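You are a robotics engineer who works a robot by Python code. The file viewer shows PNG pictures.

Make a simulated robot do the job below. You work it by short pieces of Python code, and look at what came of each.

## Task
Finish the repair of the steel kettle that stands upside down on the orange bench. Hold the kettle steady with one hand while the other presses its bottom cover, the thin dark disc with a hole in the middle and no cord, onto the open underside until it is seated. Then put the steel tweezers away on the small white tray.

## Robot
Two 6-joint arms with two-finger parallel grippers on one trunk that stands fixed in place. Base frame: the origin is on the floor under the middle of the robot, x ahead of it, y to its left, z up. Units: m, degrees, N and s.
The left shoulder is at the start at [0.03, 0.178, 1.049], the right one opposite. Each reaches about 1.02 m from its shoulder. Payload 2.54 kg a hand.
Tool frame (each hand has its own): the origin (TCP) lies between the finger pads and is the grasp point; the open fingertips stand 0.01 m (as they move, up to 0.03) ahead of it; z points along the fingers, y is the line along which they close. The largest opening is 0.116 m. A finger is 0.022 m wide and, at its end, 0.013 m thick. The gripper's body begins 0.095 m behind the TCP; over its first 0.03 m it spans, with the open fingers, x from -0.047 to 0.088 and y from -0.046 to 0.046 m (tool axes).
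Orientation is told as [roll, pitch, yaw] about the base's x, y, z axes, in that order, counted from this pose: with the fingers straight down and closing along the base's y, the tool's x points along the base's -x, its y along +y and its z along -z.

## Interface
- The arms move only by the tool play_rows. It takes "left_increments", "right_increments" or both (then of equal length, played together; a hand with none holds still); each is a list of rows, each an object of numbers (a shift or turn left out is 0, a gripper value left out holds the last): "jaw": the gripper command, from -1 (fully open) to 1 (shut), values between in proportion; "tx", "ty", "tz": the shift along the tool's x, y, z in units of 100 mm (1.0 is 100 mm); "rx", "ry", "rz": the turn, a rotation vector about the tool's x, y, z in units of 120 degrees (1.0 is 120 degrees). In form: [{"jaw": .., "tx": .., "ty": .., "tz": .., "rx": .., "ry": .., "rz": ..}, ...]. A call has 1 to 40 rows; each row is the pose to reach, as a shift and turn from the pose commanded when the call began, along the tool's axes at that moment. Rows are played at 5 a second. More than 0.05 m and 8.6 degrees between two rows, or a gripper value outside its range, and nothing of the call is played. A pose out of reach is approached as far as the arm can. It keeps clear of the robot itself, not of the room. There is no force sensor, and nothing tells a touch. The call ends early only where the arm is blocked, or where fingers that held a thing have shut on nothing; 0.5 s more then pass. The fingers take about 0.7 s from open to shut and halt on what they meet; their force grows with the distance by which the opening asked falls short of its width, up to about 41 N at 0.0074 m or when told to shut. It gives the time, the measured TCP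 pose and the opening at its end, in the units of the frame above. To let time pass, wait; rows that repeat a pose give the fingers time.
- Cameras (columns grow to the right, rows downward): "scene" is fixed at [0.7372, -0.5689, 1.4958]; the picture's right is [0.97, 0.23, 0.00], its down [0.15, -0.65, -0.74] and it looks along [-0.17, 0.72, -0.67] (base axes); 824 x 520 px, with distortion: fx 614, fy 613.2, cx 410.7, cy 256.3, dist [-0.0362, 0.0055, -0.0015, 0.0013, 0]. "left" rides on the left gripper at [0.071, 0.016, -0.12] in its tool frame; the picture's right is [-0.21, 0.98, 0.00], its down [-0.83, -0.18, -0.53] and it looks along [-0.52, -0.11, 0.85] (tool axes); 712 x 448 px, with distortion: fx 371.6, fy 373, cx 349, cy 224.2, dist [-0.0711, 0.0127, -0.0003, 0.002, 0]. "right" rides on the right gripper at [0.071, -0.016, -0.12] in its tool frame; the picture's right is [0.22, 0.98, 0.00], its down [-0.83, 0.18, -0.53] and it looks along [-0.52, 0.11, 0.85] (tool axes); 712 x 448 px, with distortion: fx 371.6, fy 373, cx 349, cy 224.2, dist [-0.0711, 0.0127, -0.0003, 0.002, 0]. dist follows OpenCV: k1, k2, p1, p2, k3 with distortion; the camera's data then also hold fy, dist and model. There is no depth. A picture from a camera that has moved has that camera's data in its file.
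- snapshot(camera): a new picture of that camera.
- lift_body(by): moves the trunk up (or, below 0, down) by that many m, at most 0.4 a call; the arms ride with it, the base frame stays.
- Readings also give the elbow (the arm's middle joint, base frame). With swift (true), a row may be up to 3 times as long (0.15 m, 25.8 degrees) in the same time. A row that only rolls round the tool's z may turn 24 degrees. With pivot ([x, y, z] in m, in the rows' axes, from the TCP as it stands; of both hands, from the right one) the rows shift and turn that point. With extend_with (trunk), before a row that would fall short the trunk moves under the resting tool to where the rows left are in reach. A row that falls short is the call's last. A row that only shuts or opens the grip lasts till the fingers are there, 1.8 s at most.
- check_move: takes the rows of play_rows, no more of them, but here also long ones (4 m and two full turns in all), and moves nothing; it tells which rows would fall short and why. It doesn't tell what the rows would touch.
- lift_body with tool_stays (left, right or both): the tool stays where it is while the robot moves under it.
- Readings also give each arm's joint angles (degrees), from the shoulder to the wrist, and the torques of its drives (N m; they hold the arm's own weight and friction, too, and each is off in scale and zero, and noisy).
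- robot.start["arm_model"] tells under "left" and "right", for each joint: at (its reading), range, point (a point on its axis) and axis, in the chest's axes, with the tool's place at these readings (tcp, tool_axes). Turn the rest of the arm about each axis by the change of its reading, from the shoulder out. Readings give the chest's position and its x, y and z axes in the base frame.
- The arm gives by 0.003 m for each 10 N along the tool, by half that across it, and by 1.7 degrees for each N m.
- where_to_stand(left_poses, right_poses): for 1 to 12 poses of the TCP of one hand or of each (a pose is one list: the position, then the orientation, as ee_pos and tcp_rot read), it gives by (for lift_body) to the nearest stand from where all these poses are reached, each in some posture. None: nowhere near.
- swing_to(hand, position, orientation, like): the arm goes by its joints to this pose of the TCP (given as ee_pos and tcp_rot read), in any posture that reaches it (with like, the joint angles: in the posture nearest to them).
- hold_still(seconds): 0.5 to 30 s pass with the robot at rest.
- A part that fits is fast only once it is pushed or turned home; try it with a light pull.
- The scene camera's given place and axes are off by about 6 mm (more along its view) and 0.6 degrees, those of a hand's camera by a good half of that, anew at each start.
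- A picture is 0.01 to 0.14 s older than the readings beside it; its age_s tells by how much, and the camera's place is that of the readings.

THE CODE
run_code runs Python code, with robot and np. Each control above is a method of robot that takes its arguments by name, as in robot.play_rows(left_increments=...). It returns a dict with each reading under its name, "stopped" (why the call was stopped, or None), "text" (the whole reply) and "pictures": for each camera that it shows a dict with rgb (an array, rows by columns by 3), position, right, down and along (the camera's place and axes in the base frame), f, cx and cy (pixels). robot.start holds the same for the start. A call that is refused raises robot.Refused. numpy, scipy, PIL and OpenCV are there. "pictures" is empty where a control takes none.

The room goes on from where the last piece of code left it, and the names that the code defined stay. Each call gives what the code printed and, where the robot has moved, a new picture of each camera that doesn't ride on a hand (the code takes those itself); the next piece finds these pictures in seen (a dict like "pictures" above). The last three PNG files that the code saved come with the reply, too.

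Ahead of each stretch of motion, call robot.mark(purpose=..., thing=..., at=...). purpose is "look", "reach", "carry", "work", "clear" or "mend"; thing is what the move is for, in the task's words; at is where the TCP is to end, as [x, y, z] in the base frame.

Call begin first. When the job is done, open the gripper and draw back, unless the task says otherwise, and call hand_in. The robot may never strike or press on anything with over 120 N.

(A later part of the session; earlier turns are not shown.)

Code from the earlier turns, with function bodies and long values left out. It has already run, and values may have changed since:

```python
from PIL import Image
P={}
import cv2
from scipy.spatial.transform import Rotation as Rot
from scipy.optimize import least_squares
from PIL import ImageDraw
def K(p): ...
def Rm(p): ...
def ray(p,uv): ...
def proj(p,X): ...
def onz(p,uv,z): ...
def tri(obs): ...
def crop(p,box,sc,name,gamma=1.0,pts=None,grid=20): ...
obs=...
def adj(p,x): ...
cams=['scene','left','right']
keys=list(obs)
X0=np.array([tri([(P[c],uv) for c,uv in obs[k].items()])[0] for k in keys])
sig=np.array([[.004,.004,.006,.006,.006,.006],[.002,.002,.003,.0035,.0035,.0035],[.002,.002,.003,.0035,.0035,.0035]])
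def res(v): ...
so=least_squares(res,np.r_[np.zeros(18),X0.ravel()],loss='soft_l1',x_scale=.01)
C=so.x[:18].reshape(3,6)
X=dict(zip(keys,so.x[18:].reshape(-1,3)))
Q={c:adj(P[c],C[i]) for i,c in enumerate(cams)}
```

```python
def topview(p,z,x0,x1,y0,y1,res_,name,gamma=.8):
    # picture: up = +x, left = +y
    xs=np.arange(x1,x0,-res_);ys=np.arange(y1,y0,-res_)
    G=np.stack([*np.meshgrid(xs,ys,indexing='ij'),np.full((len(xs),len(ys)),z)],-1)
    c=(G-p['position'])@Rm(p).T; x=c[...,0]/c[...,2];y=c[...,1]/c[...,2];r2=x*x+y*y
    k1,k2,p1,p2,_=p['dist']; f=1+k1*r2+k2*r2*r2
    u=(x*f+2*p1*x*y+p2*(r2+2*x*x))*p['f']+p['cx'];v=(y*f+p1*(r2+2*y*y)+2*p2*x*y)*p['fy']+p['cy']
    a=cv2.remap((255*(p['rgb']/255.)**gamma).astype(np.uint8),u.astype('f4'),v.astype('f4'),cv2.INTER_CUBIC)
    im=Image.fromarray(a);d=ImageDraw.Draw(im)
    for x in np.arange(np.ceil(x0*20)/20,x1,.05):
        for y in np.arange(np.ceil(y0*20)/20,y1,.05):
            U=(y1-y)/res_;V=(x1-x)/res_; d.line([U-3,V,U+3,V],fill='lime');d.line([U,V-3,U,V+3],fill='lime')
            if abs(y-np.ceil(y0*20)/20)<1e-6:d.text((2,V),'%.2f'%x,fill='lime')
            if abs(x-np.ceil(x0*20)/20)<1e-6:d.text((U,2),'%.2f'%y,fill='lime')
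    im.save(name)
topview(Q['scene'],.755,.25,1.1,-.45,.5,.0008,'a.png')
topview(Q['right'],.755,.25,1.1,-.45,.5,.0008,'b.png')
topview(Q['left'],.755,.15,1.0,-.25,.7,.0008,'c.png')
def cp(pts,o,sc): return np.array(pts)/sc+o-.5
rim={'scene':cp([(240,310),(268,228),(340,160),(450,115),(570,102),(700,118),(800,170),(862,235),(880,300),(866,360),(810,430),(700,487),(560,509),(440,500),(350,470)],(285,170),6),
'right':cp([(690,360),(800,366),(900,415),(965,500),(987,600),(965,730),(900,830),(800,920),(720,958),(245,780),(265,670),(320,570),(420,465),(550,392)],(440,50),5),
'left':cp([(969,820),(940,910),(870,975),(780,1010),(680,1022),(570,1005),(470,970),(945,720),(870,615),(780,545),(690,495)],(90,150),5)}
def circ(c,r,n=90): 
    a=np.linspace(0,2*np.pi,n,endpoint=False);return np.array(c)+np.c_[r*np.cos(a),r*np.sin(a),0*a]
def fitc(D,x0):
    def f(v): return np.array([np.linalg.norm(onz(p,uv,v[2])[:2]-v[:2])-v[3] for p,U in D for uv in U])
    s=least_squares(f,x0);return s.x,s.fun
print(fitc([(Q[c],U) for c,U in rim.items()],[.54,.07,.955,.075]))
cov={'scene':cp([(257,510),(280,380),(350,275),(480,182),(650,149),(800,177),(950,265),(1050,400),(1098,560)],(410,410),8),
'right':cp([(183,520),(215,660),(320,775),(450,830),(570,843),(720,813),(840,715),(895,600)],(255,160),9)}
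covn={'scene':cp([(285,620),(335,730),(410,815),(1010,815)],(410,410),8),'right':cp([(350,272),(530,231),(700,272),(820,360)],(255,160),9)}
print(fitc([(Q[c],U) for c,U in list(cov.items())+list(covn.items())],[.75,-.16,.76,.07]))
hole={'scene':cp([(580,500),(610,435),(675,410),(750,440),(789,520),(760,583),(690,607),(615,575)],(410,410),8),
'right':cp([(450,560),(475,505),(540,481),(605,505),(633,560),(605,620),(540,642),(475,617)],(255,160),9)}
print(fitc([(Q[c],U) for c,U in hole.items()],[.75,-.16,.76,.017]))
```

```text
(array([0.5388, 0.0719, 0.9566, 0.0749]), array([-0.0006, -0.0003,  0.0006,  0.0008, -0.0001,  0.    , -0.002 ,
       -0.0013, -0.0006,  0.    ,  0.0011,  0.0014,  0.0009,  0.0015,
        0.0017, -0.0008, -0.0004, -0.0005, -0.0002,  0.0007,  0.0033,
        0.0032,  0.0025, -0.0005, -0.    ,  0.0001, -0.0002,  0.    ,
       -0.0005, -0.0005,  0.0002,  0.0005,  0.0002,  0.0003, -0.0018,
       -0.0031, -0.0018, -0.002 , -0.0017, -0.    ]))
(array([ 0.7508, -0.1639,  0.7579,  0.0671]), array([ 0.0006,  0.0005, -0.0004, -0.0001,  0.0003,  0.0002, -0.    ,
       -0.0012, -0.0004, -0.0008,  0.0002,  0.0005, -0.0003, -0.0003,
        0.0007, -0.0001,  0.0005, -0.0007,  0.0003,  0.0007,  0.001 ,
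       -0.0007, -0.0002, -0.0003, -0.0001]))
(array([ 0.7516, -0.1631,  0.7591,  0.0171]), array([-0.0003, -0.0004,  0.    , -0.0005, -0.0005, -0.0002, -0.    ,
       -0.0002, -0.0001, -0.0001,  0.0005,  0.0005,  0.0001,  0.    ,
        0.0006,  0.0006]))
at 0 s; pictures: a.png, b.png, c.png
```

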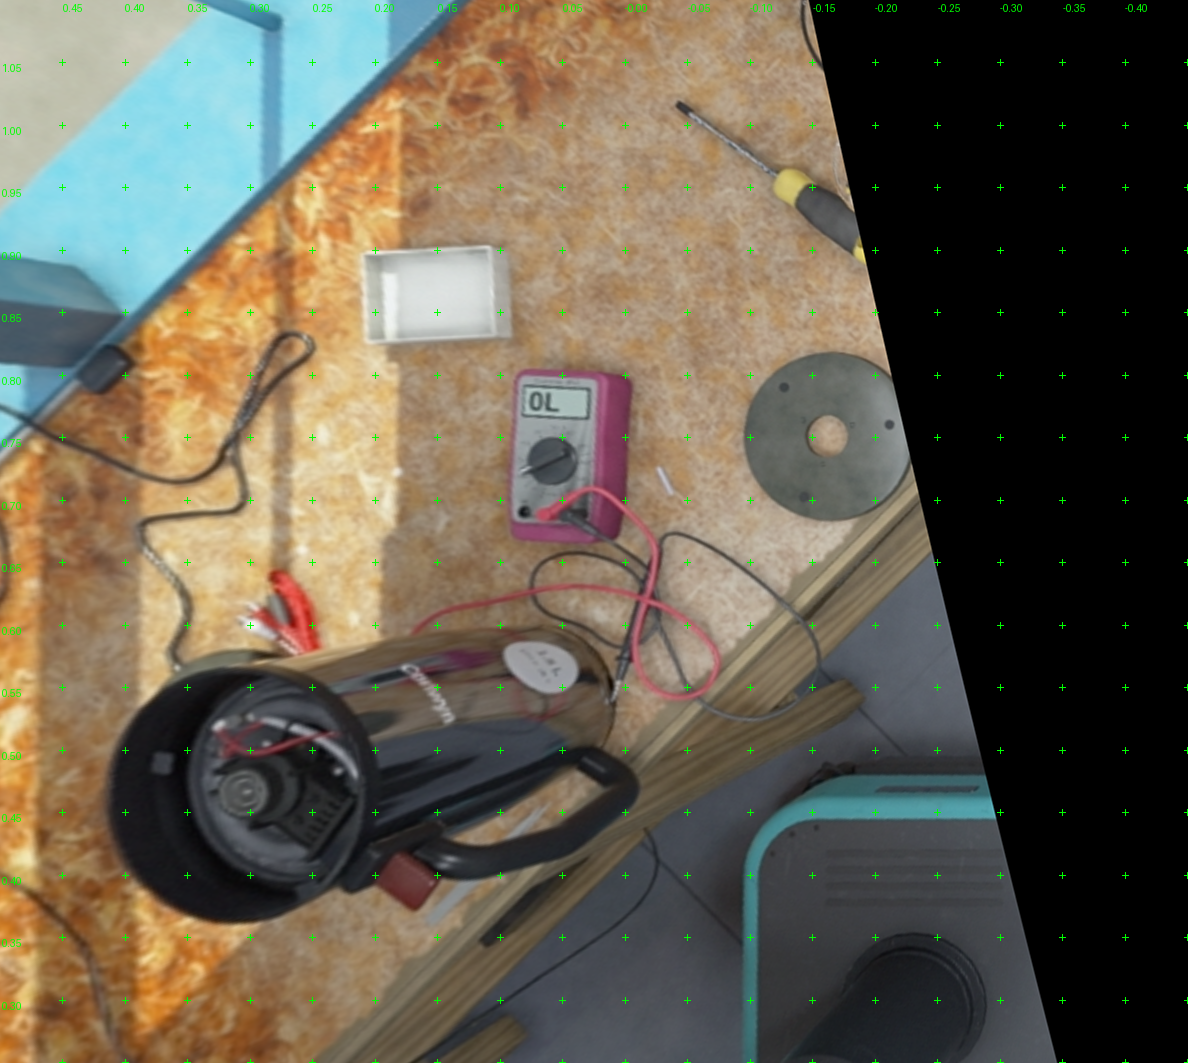

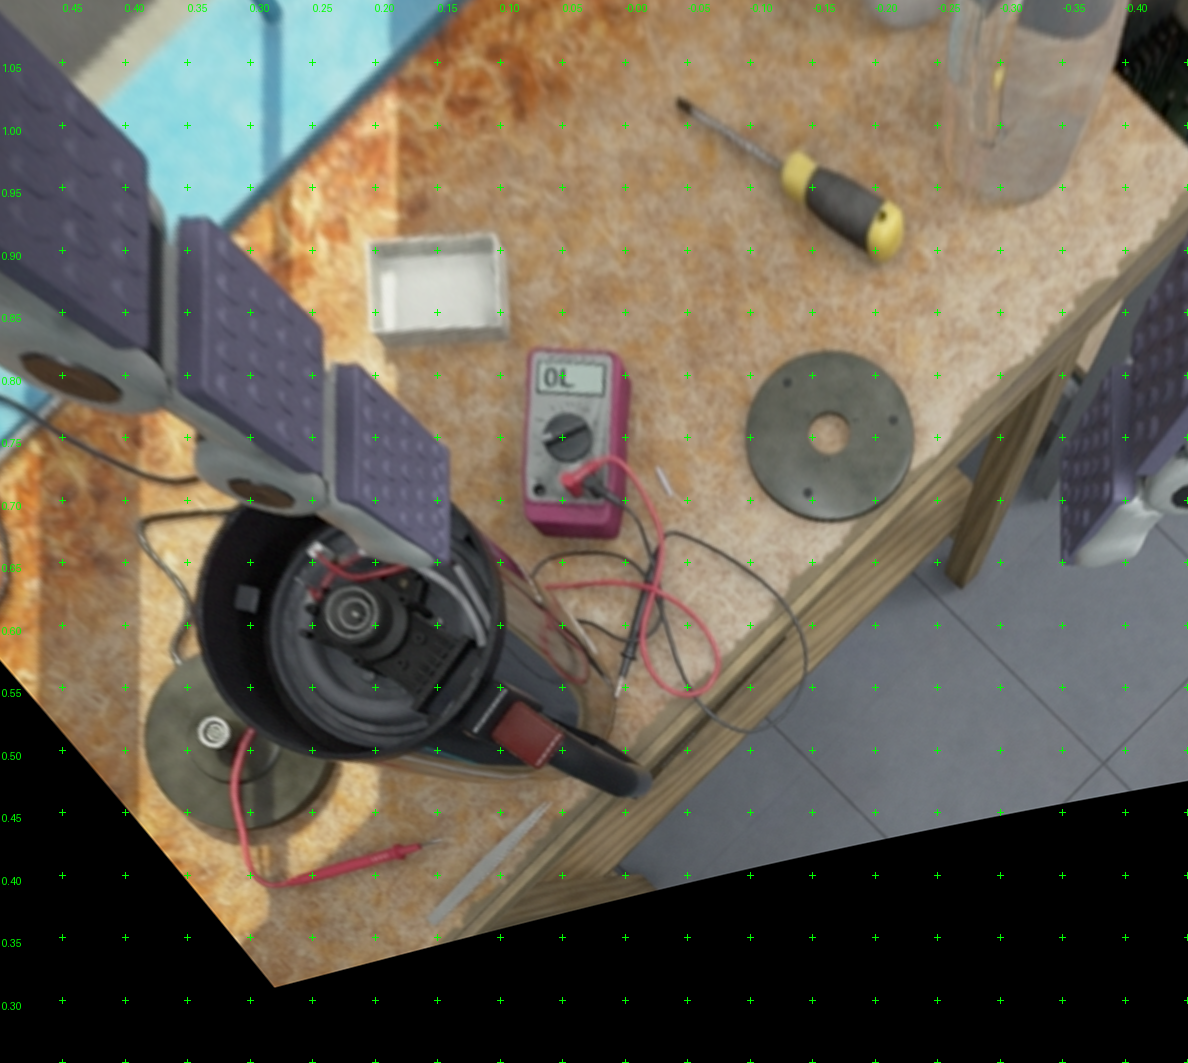

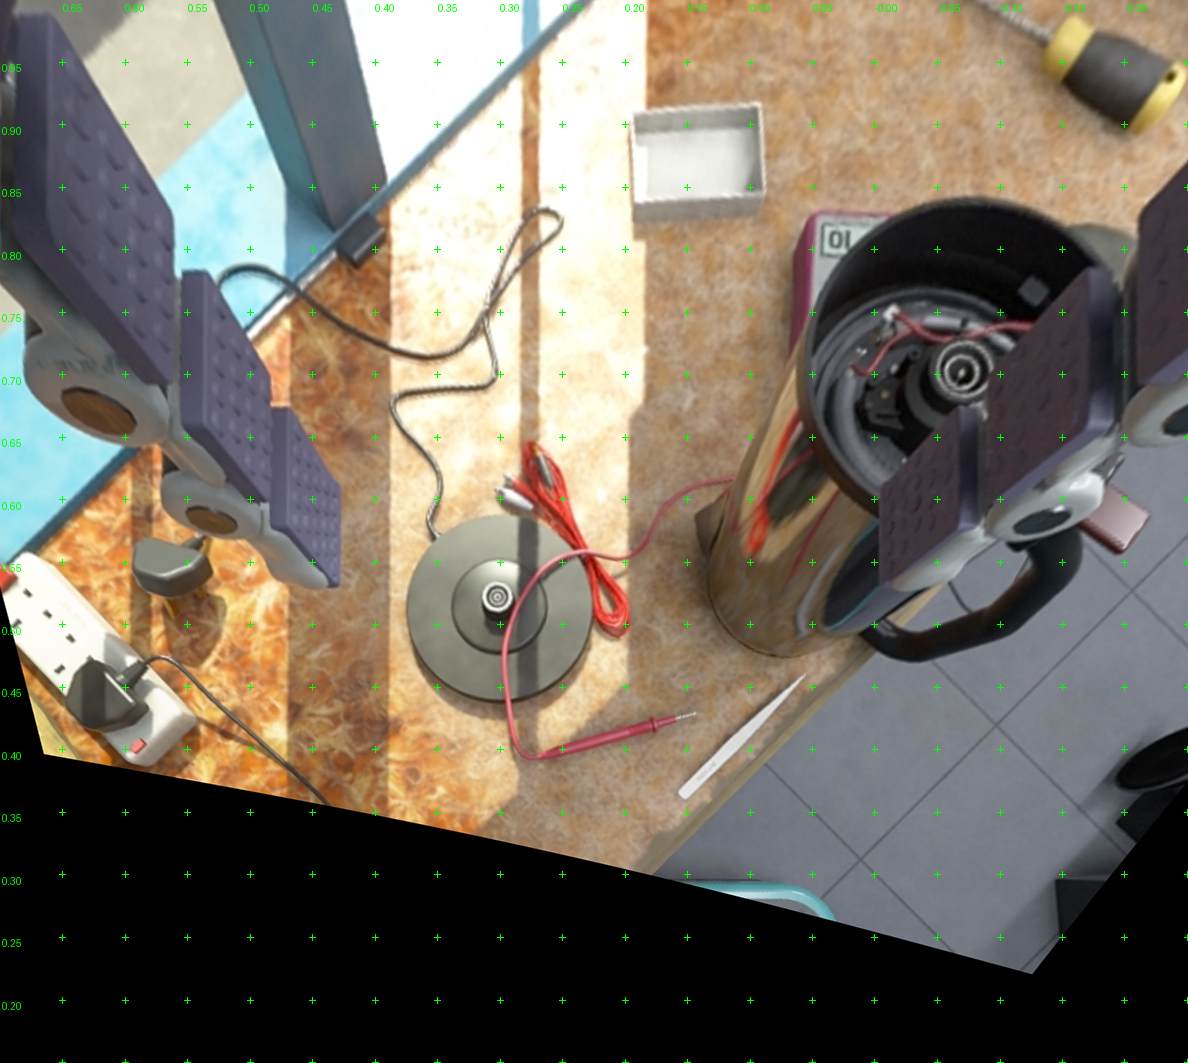

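```python
KC=np.array([0.5388,0.0718])
a=tri([(Q['scene'],cp((130,545),(285,170),6)),(Q['right'],cp((350,226),(440,50),5)),(Q['left'],cp((55,492),(90,150),5))])
b=tri([(Q['scene'],cp((187,595),(285,170),6)),(Q['right'],cp((247,298),(440,50),5)),(Q['left'],cp((48,570),(90,150),5))])
print(a,b); m=(a[0]+b[0])/2; v=m[:2]-KC; HA=np.arctan2(v[1],v[0]); print(np.degrees(HA),np.linalg.norm(v))
def planeview(p,O,ex,ey,x0,x1,y0,y1,res_,gamma=.7,step=.02):
    xs=np.arange(x0,x1,res_);ys=np.arange(y1,y0,-res_)
    A,B=np.meshgrid(xs,ys);G=np.array(O)+A[...,None]*np.array(ex)+B[...,None]*np.array(ey)
    c=(G-p['position'])@Rm(p).T; x=c[...,0]/c[...,2];y=c[...,1]/c[...,2];r2=x*x+y*y
    k1,k2,p1,p2,_=p['dist']; f=1+k1*r2+k2*r2*r2
    u=(x*f+2*p1*x*y+p2*(r2+2*x*x))*p['f']+p['cx'];v=(y*f+p1*(r2+2*y*y)+2*p2*x*y)*p['fy']+p['cy']
    a=cv2.remap((255*(p['rgb']/255.)**gamma).astype(np.uint8),u.astype('f4'),v.astype('f4'),cv2.INTER_CUBIC)
    im=Image.fromarray(a);d=ImageDraw.Draw(im)
    for i,x in enumerate(np.arange(np.ceil(x0/step)*step,x1,step)):
        for j,y in enumerate(np.arange(np.ceil(y0/step)*step,y1,step)):
            U=(x-x0)/res_;V=(y1-y)/res_; d.line([U-3,V,U+3,V],fill='lime');d.line([U,V-3,U,V+3],fill='lime')
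            if i==0:d.text((2,V),'%.3f'%y,fill='lime')
            if j==0:d.text((U,2),'%.3f'%x,fill='lime')
    return im
def hcat(ims,name):
    W=sum(i.width for i in ims);H=max(i.height for i in ims);o=Image.new('RGB',(W,H));x=0
    for i in ims:o.paste(i,(x,0));x+=i.width
    o.save(name)
er=np.array([np.cos(HA),np.sin(HA),0])
hcat([planeview(Q[c],[*KC,0],er,[0,0,1],.02,.18,.74,.98,.0003) for c in cams],'a.png')
crop(P['right'],(140,120,230,240),8,'b.png',.8,grid=10)
crop(P['scene'],(150,60,310,260),6,'c.png',.8,grid=10)
```

```text
(array([ 0.463 , -0.0154,  0.9392]), array([0.0004, 0.0004, 0.0001])) (array([ 0.4803, -0.0283,  0.9388]), array([0.0006, 0.0003, 0.0003]))
-125.6442650323768 0.115254921517426
at 0 s; pictures: a.png, b.png, c.png
```

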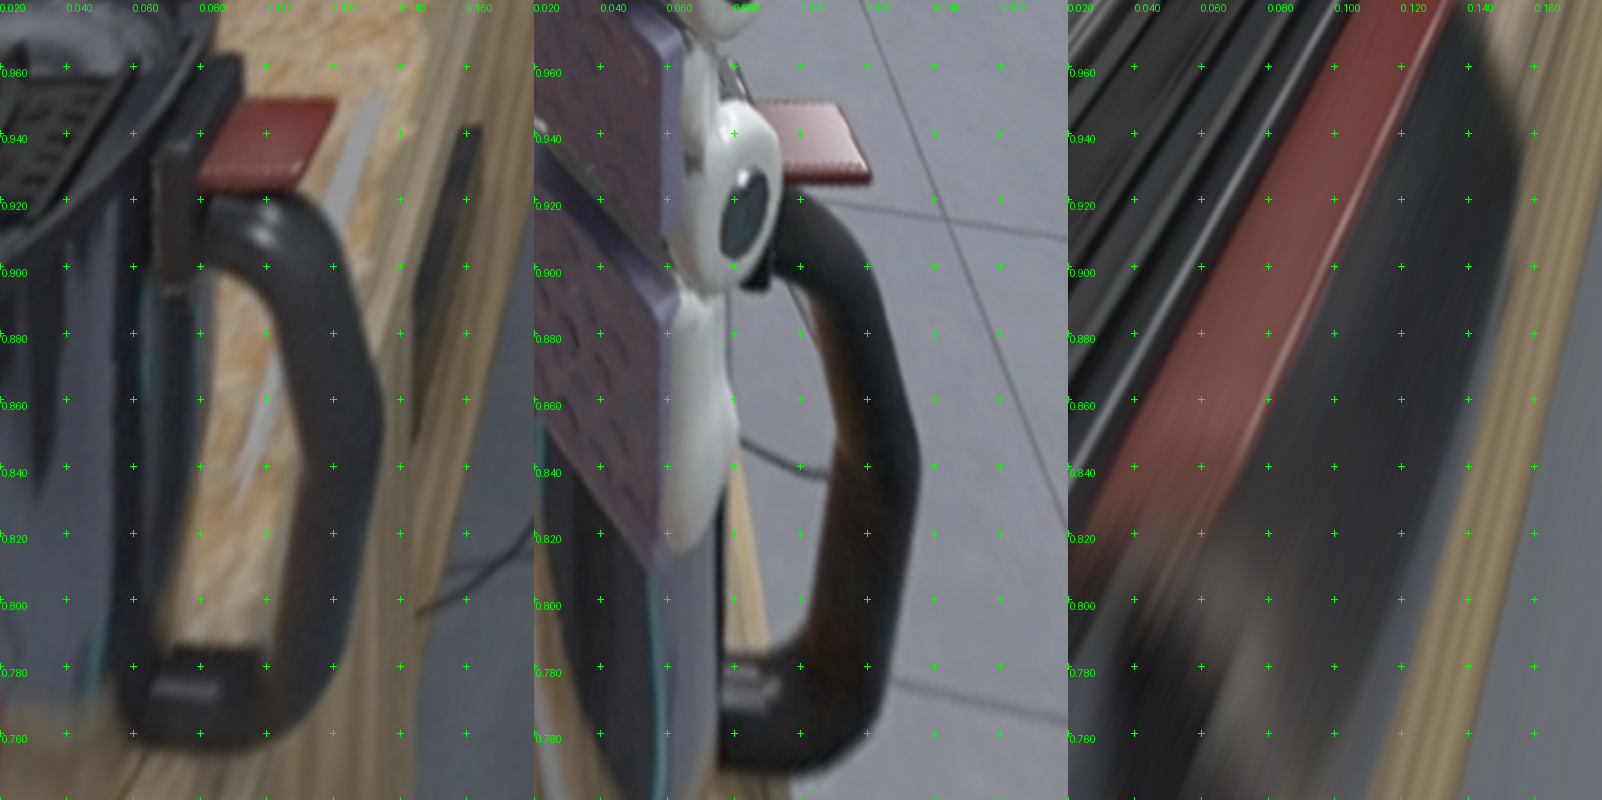

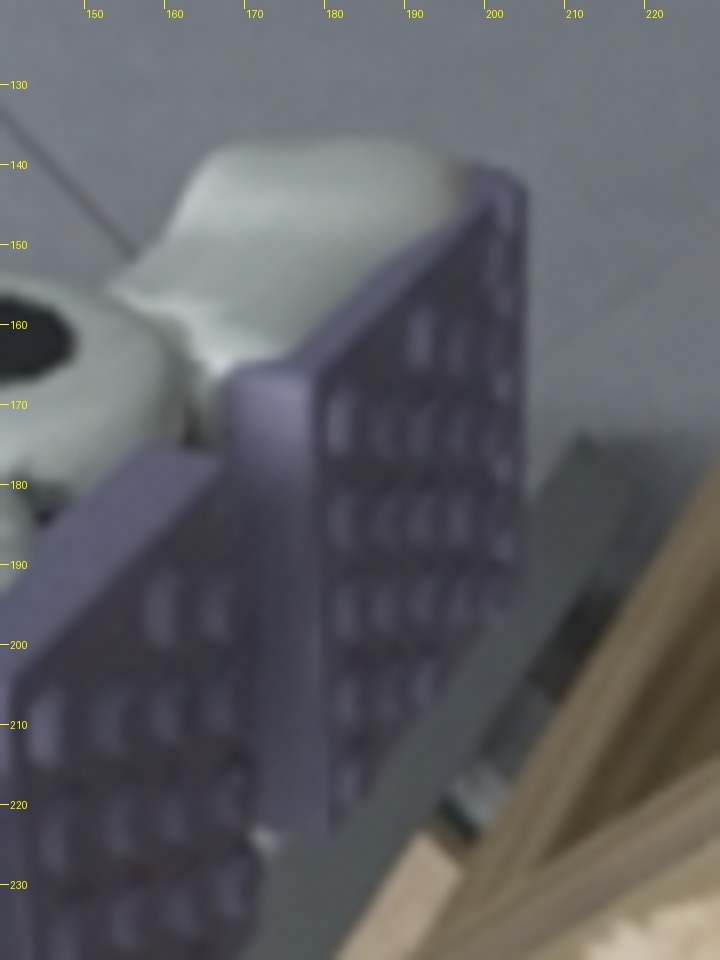

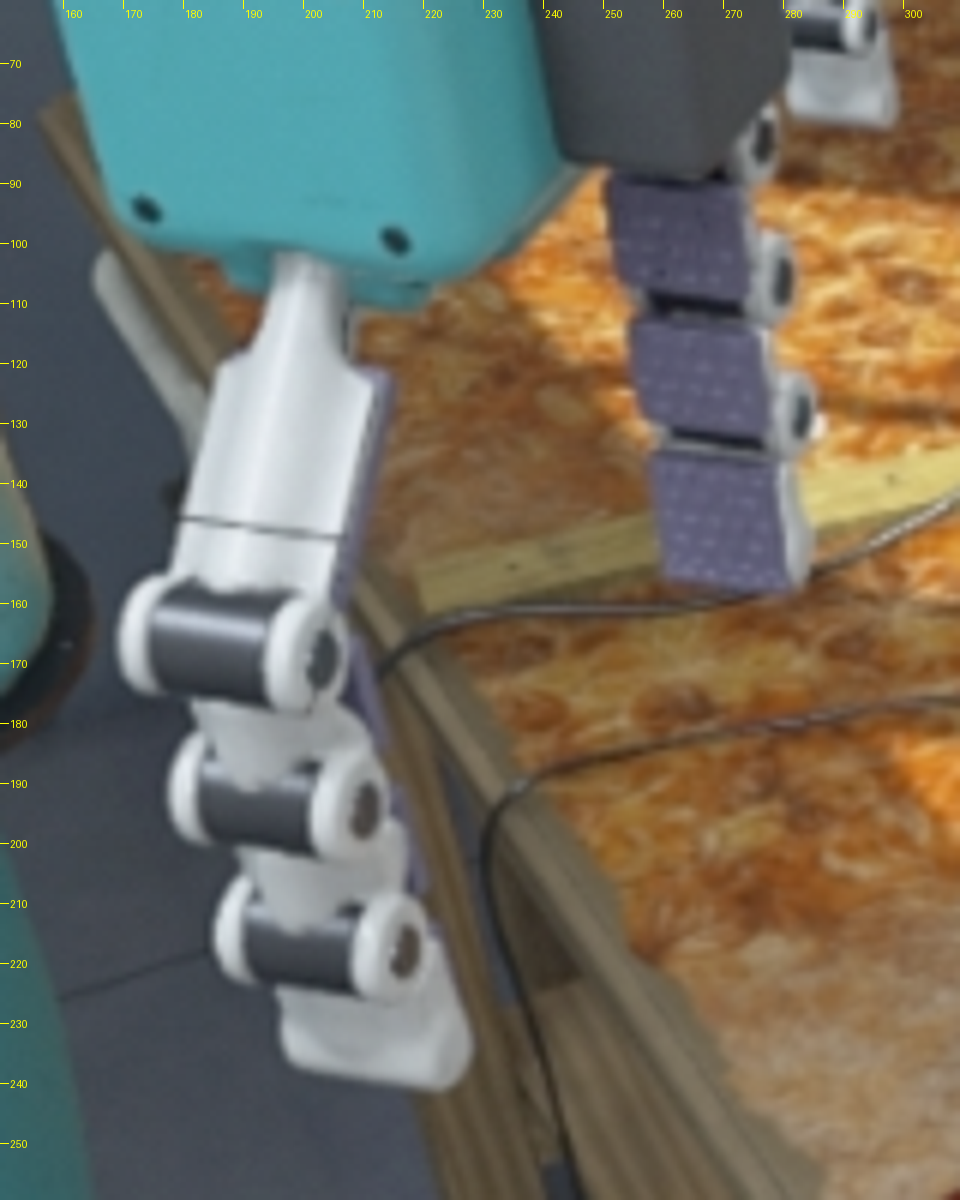

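```python
R0=np.diag([-1.,1,-1])
def Rrpy(r): return Rot.from_euler('xyz',r,degrees=True).as_matrix()@R0
def rpy(R): return Rot.from_matrix(R@R0.T).as_euler('xyz',degrees=True)
def pose(r,h): return np.array(r[h+'_ee_pos']),Rrpy(r[h+'_tcp_rot'])
def onplane(p,uv,T,ax,val):
    o,d=ray(p,uv); o=T[1].T@(o-T[0]); d=T[1].T@d; return o+d*(val-o[ax])/d[ax]
T=pose(robot.start,'right')
for uv in [(205.3,142.5),(204.7,191),(178.7,166.5),(180.5,223)]:
    print(onplane(P['right'],uv,T,1,-.058),onplane(Q['right'],uv,T,1,-.058))
for uv in [(507,203),(485,247),(540,237),(508,282)]:
    print(onplane(P['right'],uv,T,1,.058),onplane(Q['right'],uv,T,1,.058))
for a,b in [((507,203),(260,157)),((485,247),(280.5,158.5)),((540,237),(257.5,135)),((508,282),(278.5,136))]:
    x,e=tri([(Q['right'],a),(Q['scene'],b)]);print(T[1].T@(x-T[0]),e)
crop(P['right'],(470,190,560,300),9,'b.png',.8,grid=10)
def Rhp(head,pitch):
    h,p=np.radians([head,pitch]); z=np.array([np.cos(h)*np.cos(p),np.sin(h)*np.cos(p),-np.sin(p)]); y=np.array([-np.sin(h),np.cos(h),0]); return np.c_[np.cross(y,z),y,z]
def row(T0,T1,jaw=None):
    t=T0[1].T@(np.array(T1[0])-T0[0])*10; r=Rot.from_matrix(T0[1].T@T1[1]).as_rotvec(degrees=True)/120
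    d=dict(zip(['tx','ty','tz','rx','ry','rz'],map(float,[*t,*r])))
    if jaw is not None:d['jaw']=float(jaw)
    return d
TL=pose(robot.start,'left');TR=T
HP=np.array([*KC,.85])+.123*er;print(HP)
for hd,pt in [(55,45),(35,45),(20,45),(20,52),(10,50)]:
    R=Rhp(hd,pt); p=HP-.015*R[:,2]
    r=robot.check_move(left_increments=[row(TL,(p-.06*R[:,2],R)),row(TL,(p,R))],right_increments=[row(TR,([.539,.03,1.05],Rrpy([0,0,0]))),row(TR,([.539,.03,.98],Rrpy([0,0,0])))])
    print(hd,pt,r['text'])
```

```text
[ 0.0173 -0.058   0.0038] [ 0.0151 -0.058   0.0046]
[-0.0023 -0.058   0.0042] [-0.005  -0.058   0.0049]
[ 0.0187 -0.058  -0.0201] [ 0.0166 -0.058  -0.02  ]
[-0.0015 -0.058  -0.0198] [-0.004  -0.058  -0.0197]
[0.016  0.058  0.0079] [0.0155 0.058  0.0042]
[-0.0058  0.058   0.0078] [-0.0061  0.058   0.0041]
[ 0.0186  0.058  -0.0198] [ 0.0181  0.058  -0.0231]
[-0.0036  0.058  -0.0171] [-0.0039  0.058  -0.0205]
[0.0144 0.0594 0.0083] [0.001 0.001]
[-0.0075  0.0592  0.0071] [0.0006 0.0006]
[ 0.0145  0.063  -0.0149] [0.0011 0.0011]
[-0.0074  0.0617 -0.016 ] [0.0003 0.0003]
[ 0.4671 -0.0282  0.85  ]
55 45 every row is in reach
35 45 every row is in reach
20 45 every row is in reach
20 52 every row is in reach
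10 50 every row is in reach
at 0 s; pictures: scene, b.png
```

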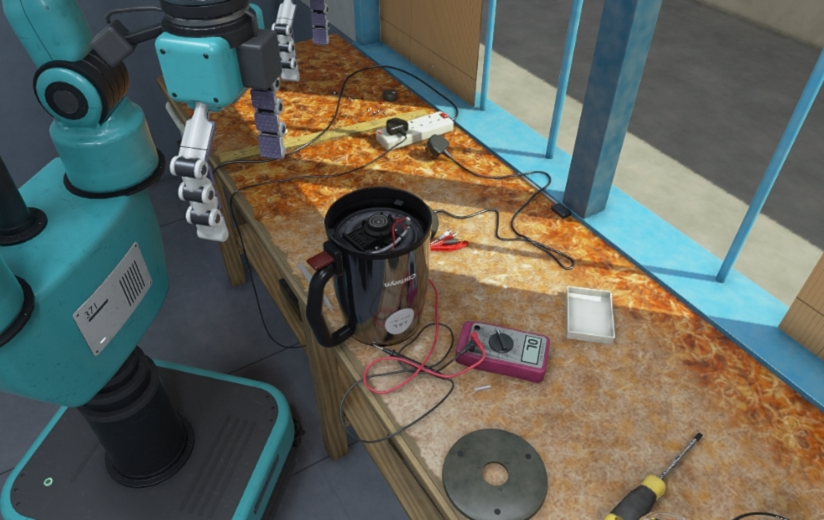

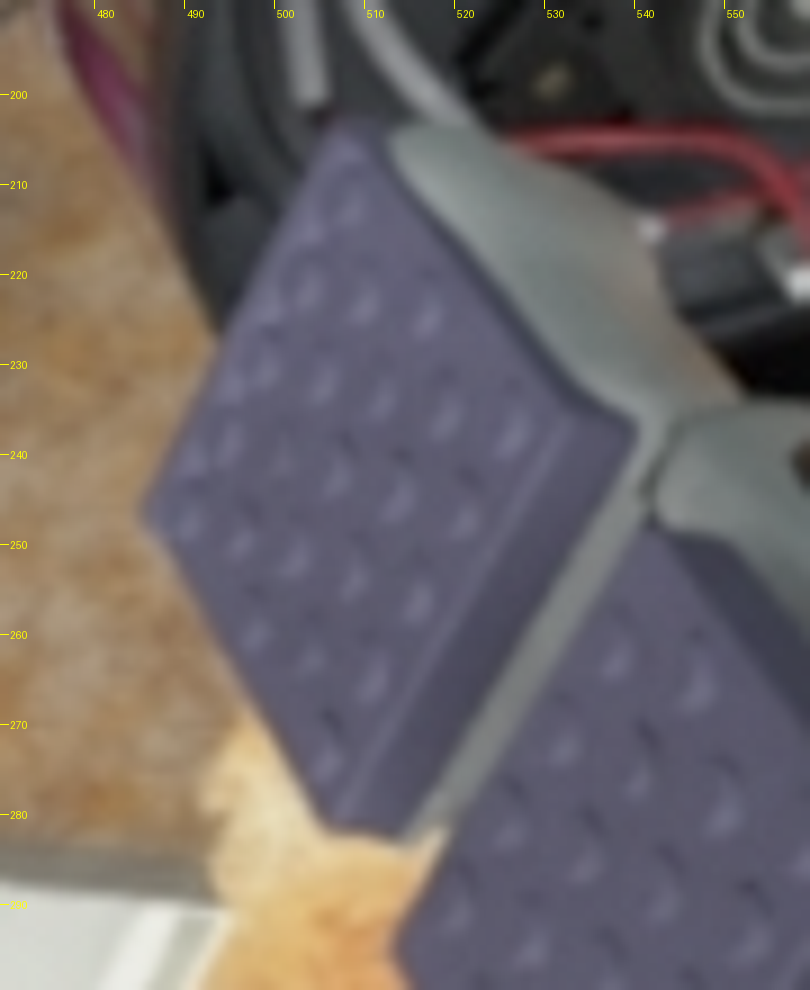

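```python
from scipy.interpolate import CubicSpline, PchipInterpolator
CMD={'left':(np.array(robot.start['left_ee_pos']),Rrpy([0,0,0])),'right':(np.array(robot.start['right_ee_pos']),Rrpy([0,0,0]))}
JAW={'left':-1.,'right':-1.}
def jaw(g): return float(np.clip(1-2*g/.116,-1,1))
def path(h,wps,n,j1=None,jspan=(0,.7)):
    T0=CMD[h]; Ps=np.array([T0[0]]+[np.array(w[0],float) for w in wps])
    Vs=np.array([np.zeros(3)]+[Rot.from_matrix(T0[1].T@w[1]).as_rotvec() for w in wps])
    d=np.r_[0,np.cumsum(np.maximum(np.maximum(np.linalg.norm(np.diff(Ps,axis=0),axis=1),.3*np.linalg.norm(np.diff(Vs,axis=0),axis=1)),1e-6))];d/=d[-1]
    fp=PchipInterpolator(d,Ps);fv=PchipInterpolator(d,Vs)
    t=(np.arange(n)+.5)/n; v=np.minimum(1,np.minimum(t/.2,(1-t)/.3)); s=np.cumsum(v)/v.sum()
    out=[]
    for i,si in enumerate(s):
        j=None if j1 is None else JAW[h]+(j1-JAW[h])*np.clip(((i+1)/n-jspan[0])/(jspan[1]-jspan[0]),0,1)
        out.append((fp(si),T0[1]@Rot.from_rotvec(fv(si)).as_matrix(),j))
    return out
def show(r):
    print('t',r['t'],'stopped',r['stopped'],'chest',r['chest position'])
    for h in ['left','right']: print(h,r[h+'_ee_pos'],r[h+'_tcp_rot'],'gap',r[h+'_finger_gap'],'cmd',CMD[h][0],'\n   q',r[h+'_joint angles'],'tau',r[h+'_joint torques'])
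def play(check=False,quiet=False,**pp):
    global LAST
    kw={h+'_increments':[row(CMD[h],(p,R),j) for p,R,j in L] for h,L in pp.items()}
    if check: print(robot.check_move(**kw)['text']);return
    r=robot.play_rows(**kw);LAST=r
    for h,L in pp.items():
        CMD[h]=(np.array(L[-1][0]),L[-1][1])
        js=[l[2] for l in L if l[2] is not None]
        if js:JAW[h]=js[-1]
    if not quiet: show(r)
    if r['stopped']:print(r['text'])
    return r
V={c+'0':dict(P[c],cam=c,T=(pose(robot.start,c) if c!='scene' else None)) for c in cams}
def snap(c,name):
    r=robot.snapshot(camera=c);p=dict(r['pictures'][c],cam=c,T=(pose(LAST,c) if c!='scene' else None),rd=LAST);V[name]=p;return p
def big(p,name,g=.8): crop(p,(0,0,p['rgb'].shape[1],p['rgb'].shape[0]),2,name,g,grid=50)
CC=np.array([.751,-.1635])
Rg=Rrpy([0,0,0])
g=np.array([*(CC-.040*Rg[:2,1]),.85])
pr=path('right',[(g+[-.05,.008,.11],Rg),(g,Rg)],14,jaw(.065))
play(check=True,right=pr)
robot.mark(purpose='reach',thing='bottom cover',at=[float(g[0]),float(g[1]),.78])
play(right=pr)
big(snap('right','right1'),'a.png');snap('scene','scene1');
```

```text
every row is in reach
t 3.9 stopped None chest [0.0031, -0.0005, 1.0465]
left [0.3871, 0.2474, 1.1015] [-0.1, 0.1, 0.1] gap 0.1159 cmd [0.3868 0.2476 1.1013] 
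   q [11.2, -10.2, 0.0, 98.7, 0.0, 89.9, -11.1] tau [0.86, -7.86, 0.72, -12.91, -0.07, 0.07, -0.27]
right [0.7498, -0.2039, 0.8511] [0.0, 0.1, 0.0] gap 0.065 cmd [ 0.751  -0.2035  0.85  ] 
   q [2.1, 61.8, 0.0, 110.9, 0.0, 90.0, -2.1] tau [0.19, -38.28, 0.62, -12.47, 0.06, 0.0, -0.01]
at 4 s; pictures: scene, a.png
```

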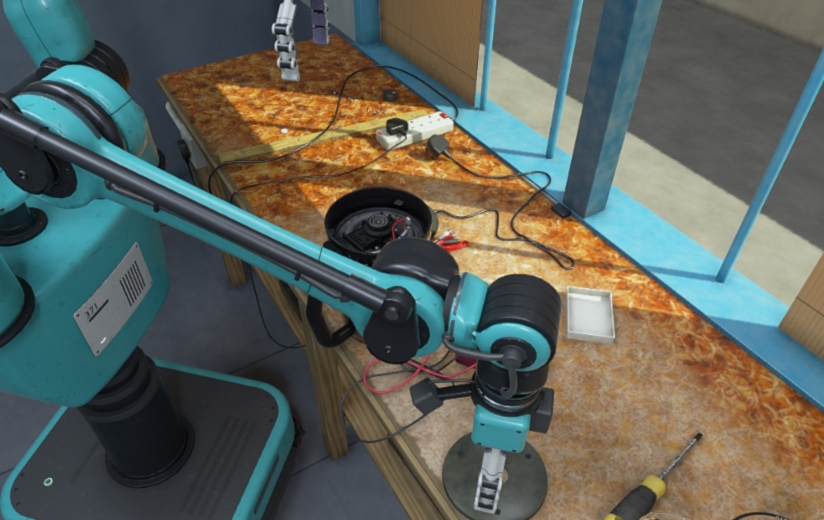

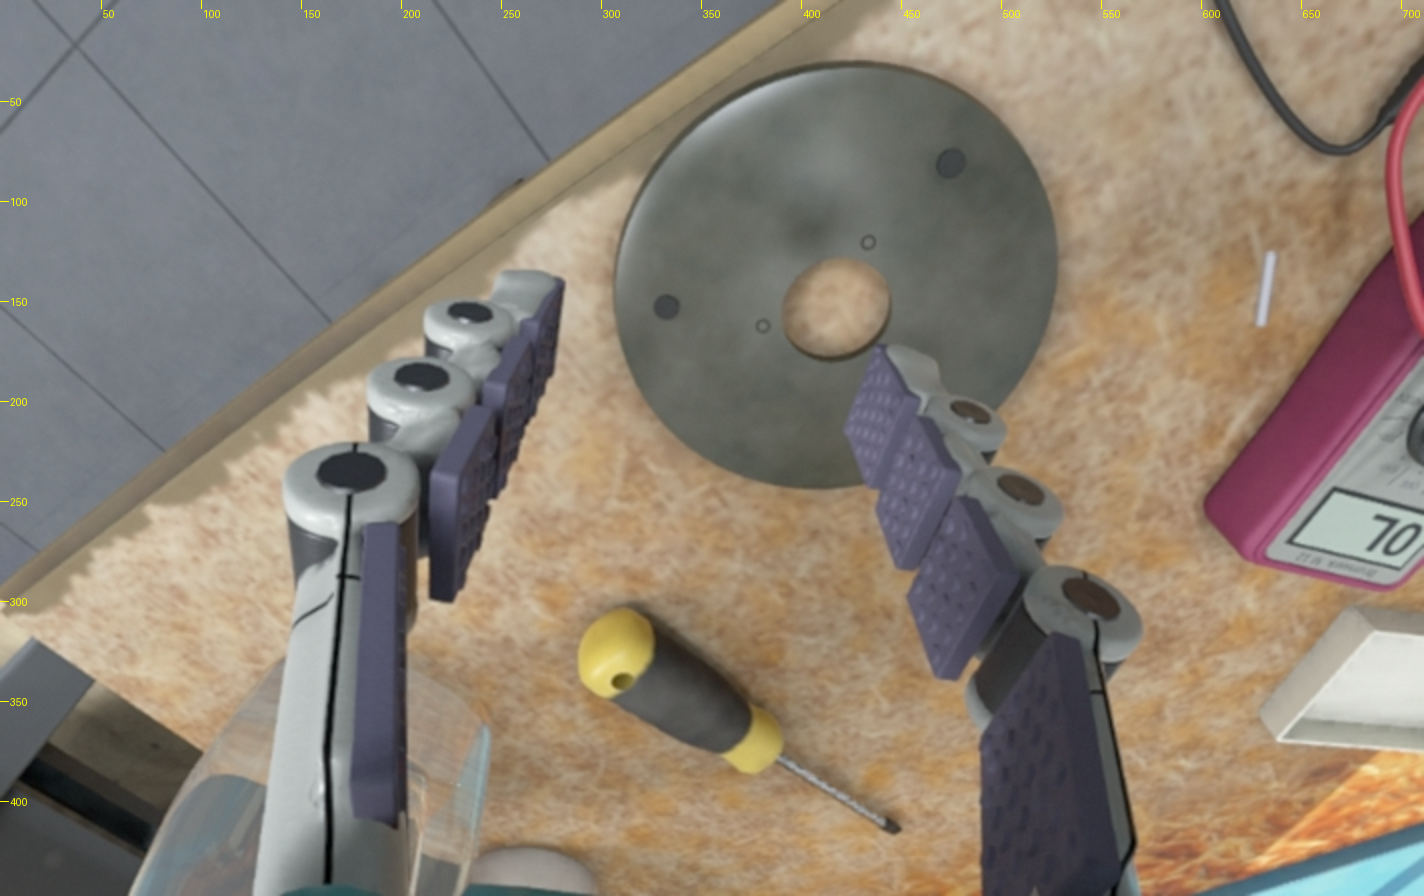

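```python
def ortho(p,z,x0,x1,y0,y1,rs):
    xs=np.arange(x0,x1,rs);ys=np.arange(y0,y1,rs)
    G=np.stack([*np.meshgrid(xs,ys,indexing='ij'),np.full((len(xs),len(ys)),z)],-1)
    c=(G-p['position'])@Rm(p).T; x=c[...,0]/c[...,2];y=c[...,1]/c[...,2];r2=x*x+y*y
    k1,k2,p1,p2,_=p['dist']; f=1+k1*r2+k2*r2*r2
    u=(x*f+2*p1*x*y+p2*(r2+2*x*x))*p['f']+p['cx'];v=(y*f+p1*(r2+2*y*y)+2*p2*x*y)*p['fy']+p['cy']
    H,W=p['rgb'].shape[:2];ok=(u>2)&(u<W-3)&(v>2)&(v<H-3)&(c[...,2]>0)
    a=cv2.remap(np.log(p['rgb'][...,1:].mean(2).astype('f4')+10),u.astype('f4'),v.astype('f4'),cv2.INTER_CUBIC)
    return cv2.GaussianBlur(a,(0,0),.001/rs)-cv2.GaussianBlur(a,(0,0),.006/rs),ok
CAM={c:C[i].copy() for i,c in enumerate(cams)}; DV={}
def A(n): return adj(V[n],CAM[V[n]['cam']]+DV.get(n,0))
ZT=.754
def match(n1,n2,thr=.72):
    rs=.001;x0,y0=.2,-.45
    p1,p2=A(n1),A(n2)
    a,oa=ortho(p1,ZT,x0,1.1,y0,.6,rs);b,ob=ortho(p2,ZT,x0,1.1,y0,.6,rs);out=[];w=16;s=7
    for i in range(30,a.shape[0]-30,22):
        for j in range(30,a.shape[1]-30,22):
            X1=np.array([x0+i*rs,y0+j*rs,ZT])
            if not .54<X1[0]+X1[1]<1.2: continue
            if not(oa[i-w:i+w+1,j-w:j+w+1].all() and ob[i-w-s:i+w+s+1,j-w-s:j+w+s+1].all()):continue
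            t=a[i-w:i+w+1,j-w:j+w+1]
            if np.abs(t).max()>4*t.std() or t.std()>.12:continue
            m=cv2.matchTemplate(b[i-w-s:i+w+s+1,j-w-s:j+w+s+1],t,cv2.TM_CCOEFF_NORMED)
            k,l=np.unravel_index(m.argmax(),m.shape)
            if m[k,l]<thr or k in(0,2*s) or l in (0,2*s):continue
            dk=.5*(m[k-1,l]-m[k+1,l])/(m[k-1,l]-2*m[k,l]+m[k+1,l]);dl=.5*(m[k,l-1]-m[k,l+1])/(m[k,l-1]-2*m[k,l]+m[k,l+1])
            out.append([*proj(p1,X1)[0],*proj(p2,X1+rs*np.array([k-s+dk,l-s+dl,0]))[0]])
    return np.array(out)
M={}
for pr_ in [('scene0','right0'),('scene0','left0'),('left0','right0'),('right0','right1'),('scene0','right1')]:
    M[pr_]=match(*pr_);print(pr_,len(M[pr_]))
crop(V['right1'],(230,120,470,260),6,'a.png',.7,grid=10)
crop(V['right1'],(295,20,540,255),5,'b.png',.7,grid=10)
crop(V['left0'],(490,135,580,245),9,'c.png',.7,grid=10)
```

```text
('scene0', 'right0') 223
('scene0', 'left0') 208
('left0', 'right0') 188
('right0', 'right1') 140
('scene0', 'right1') 84
at 4 s; pictures: a.png, b.png, c.png
```

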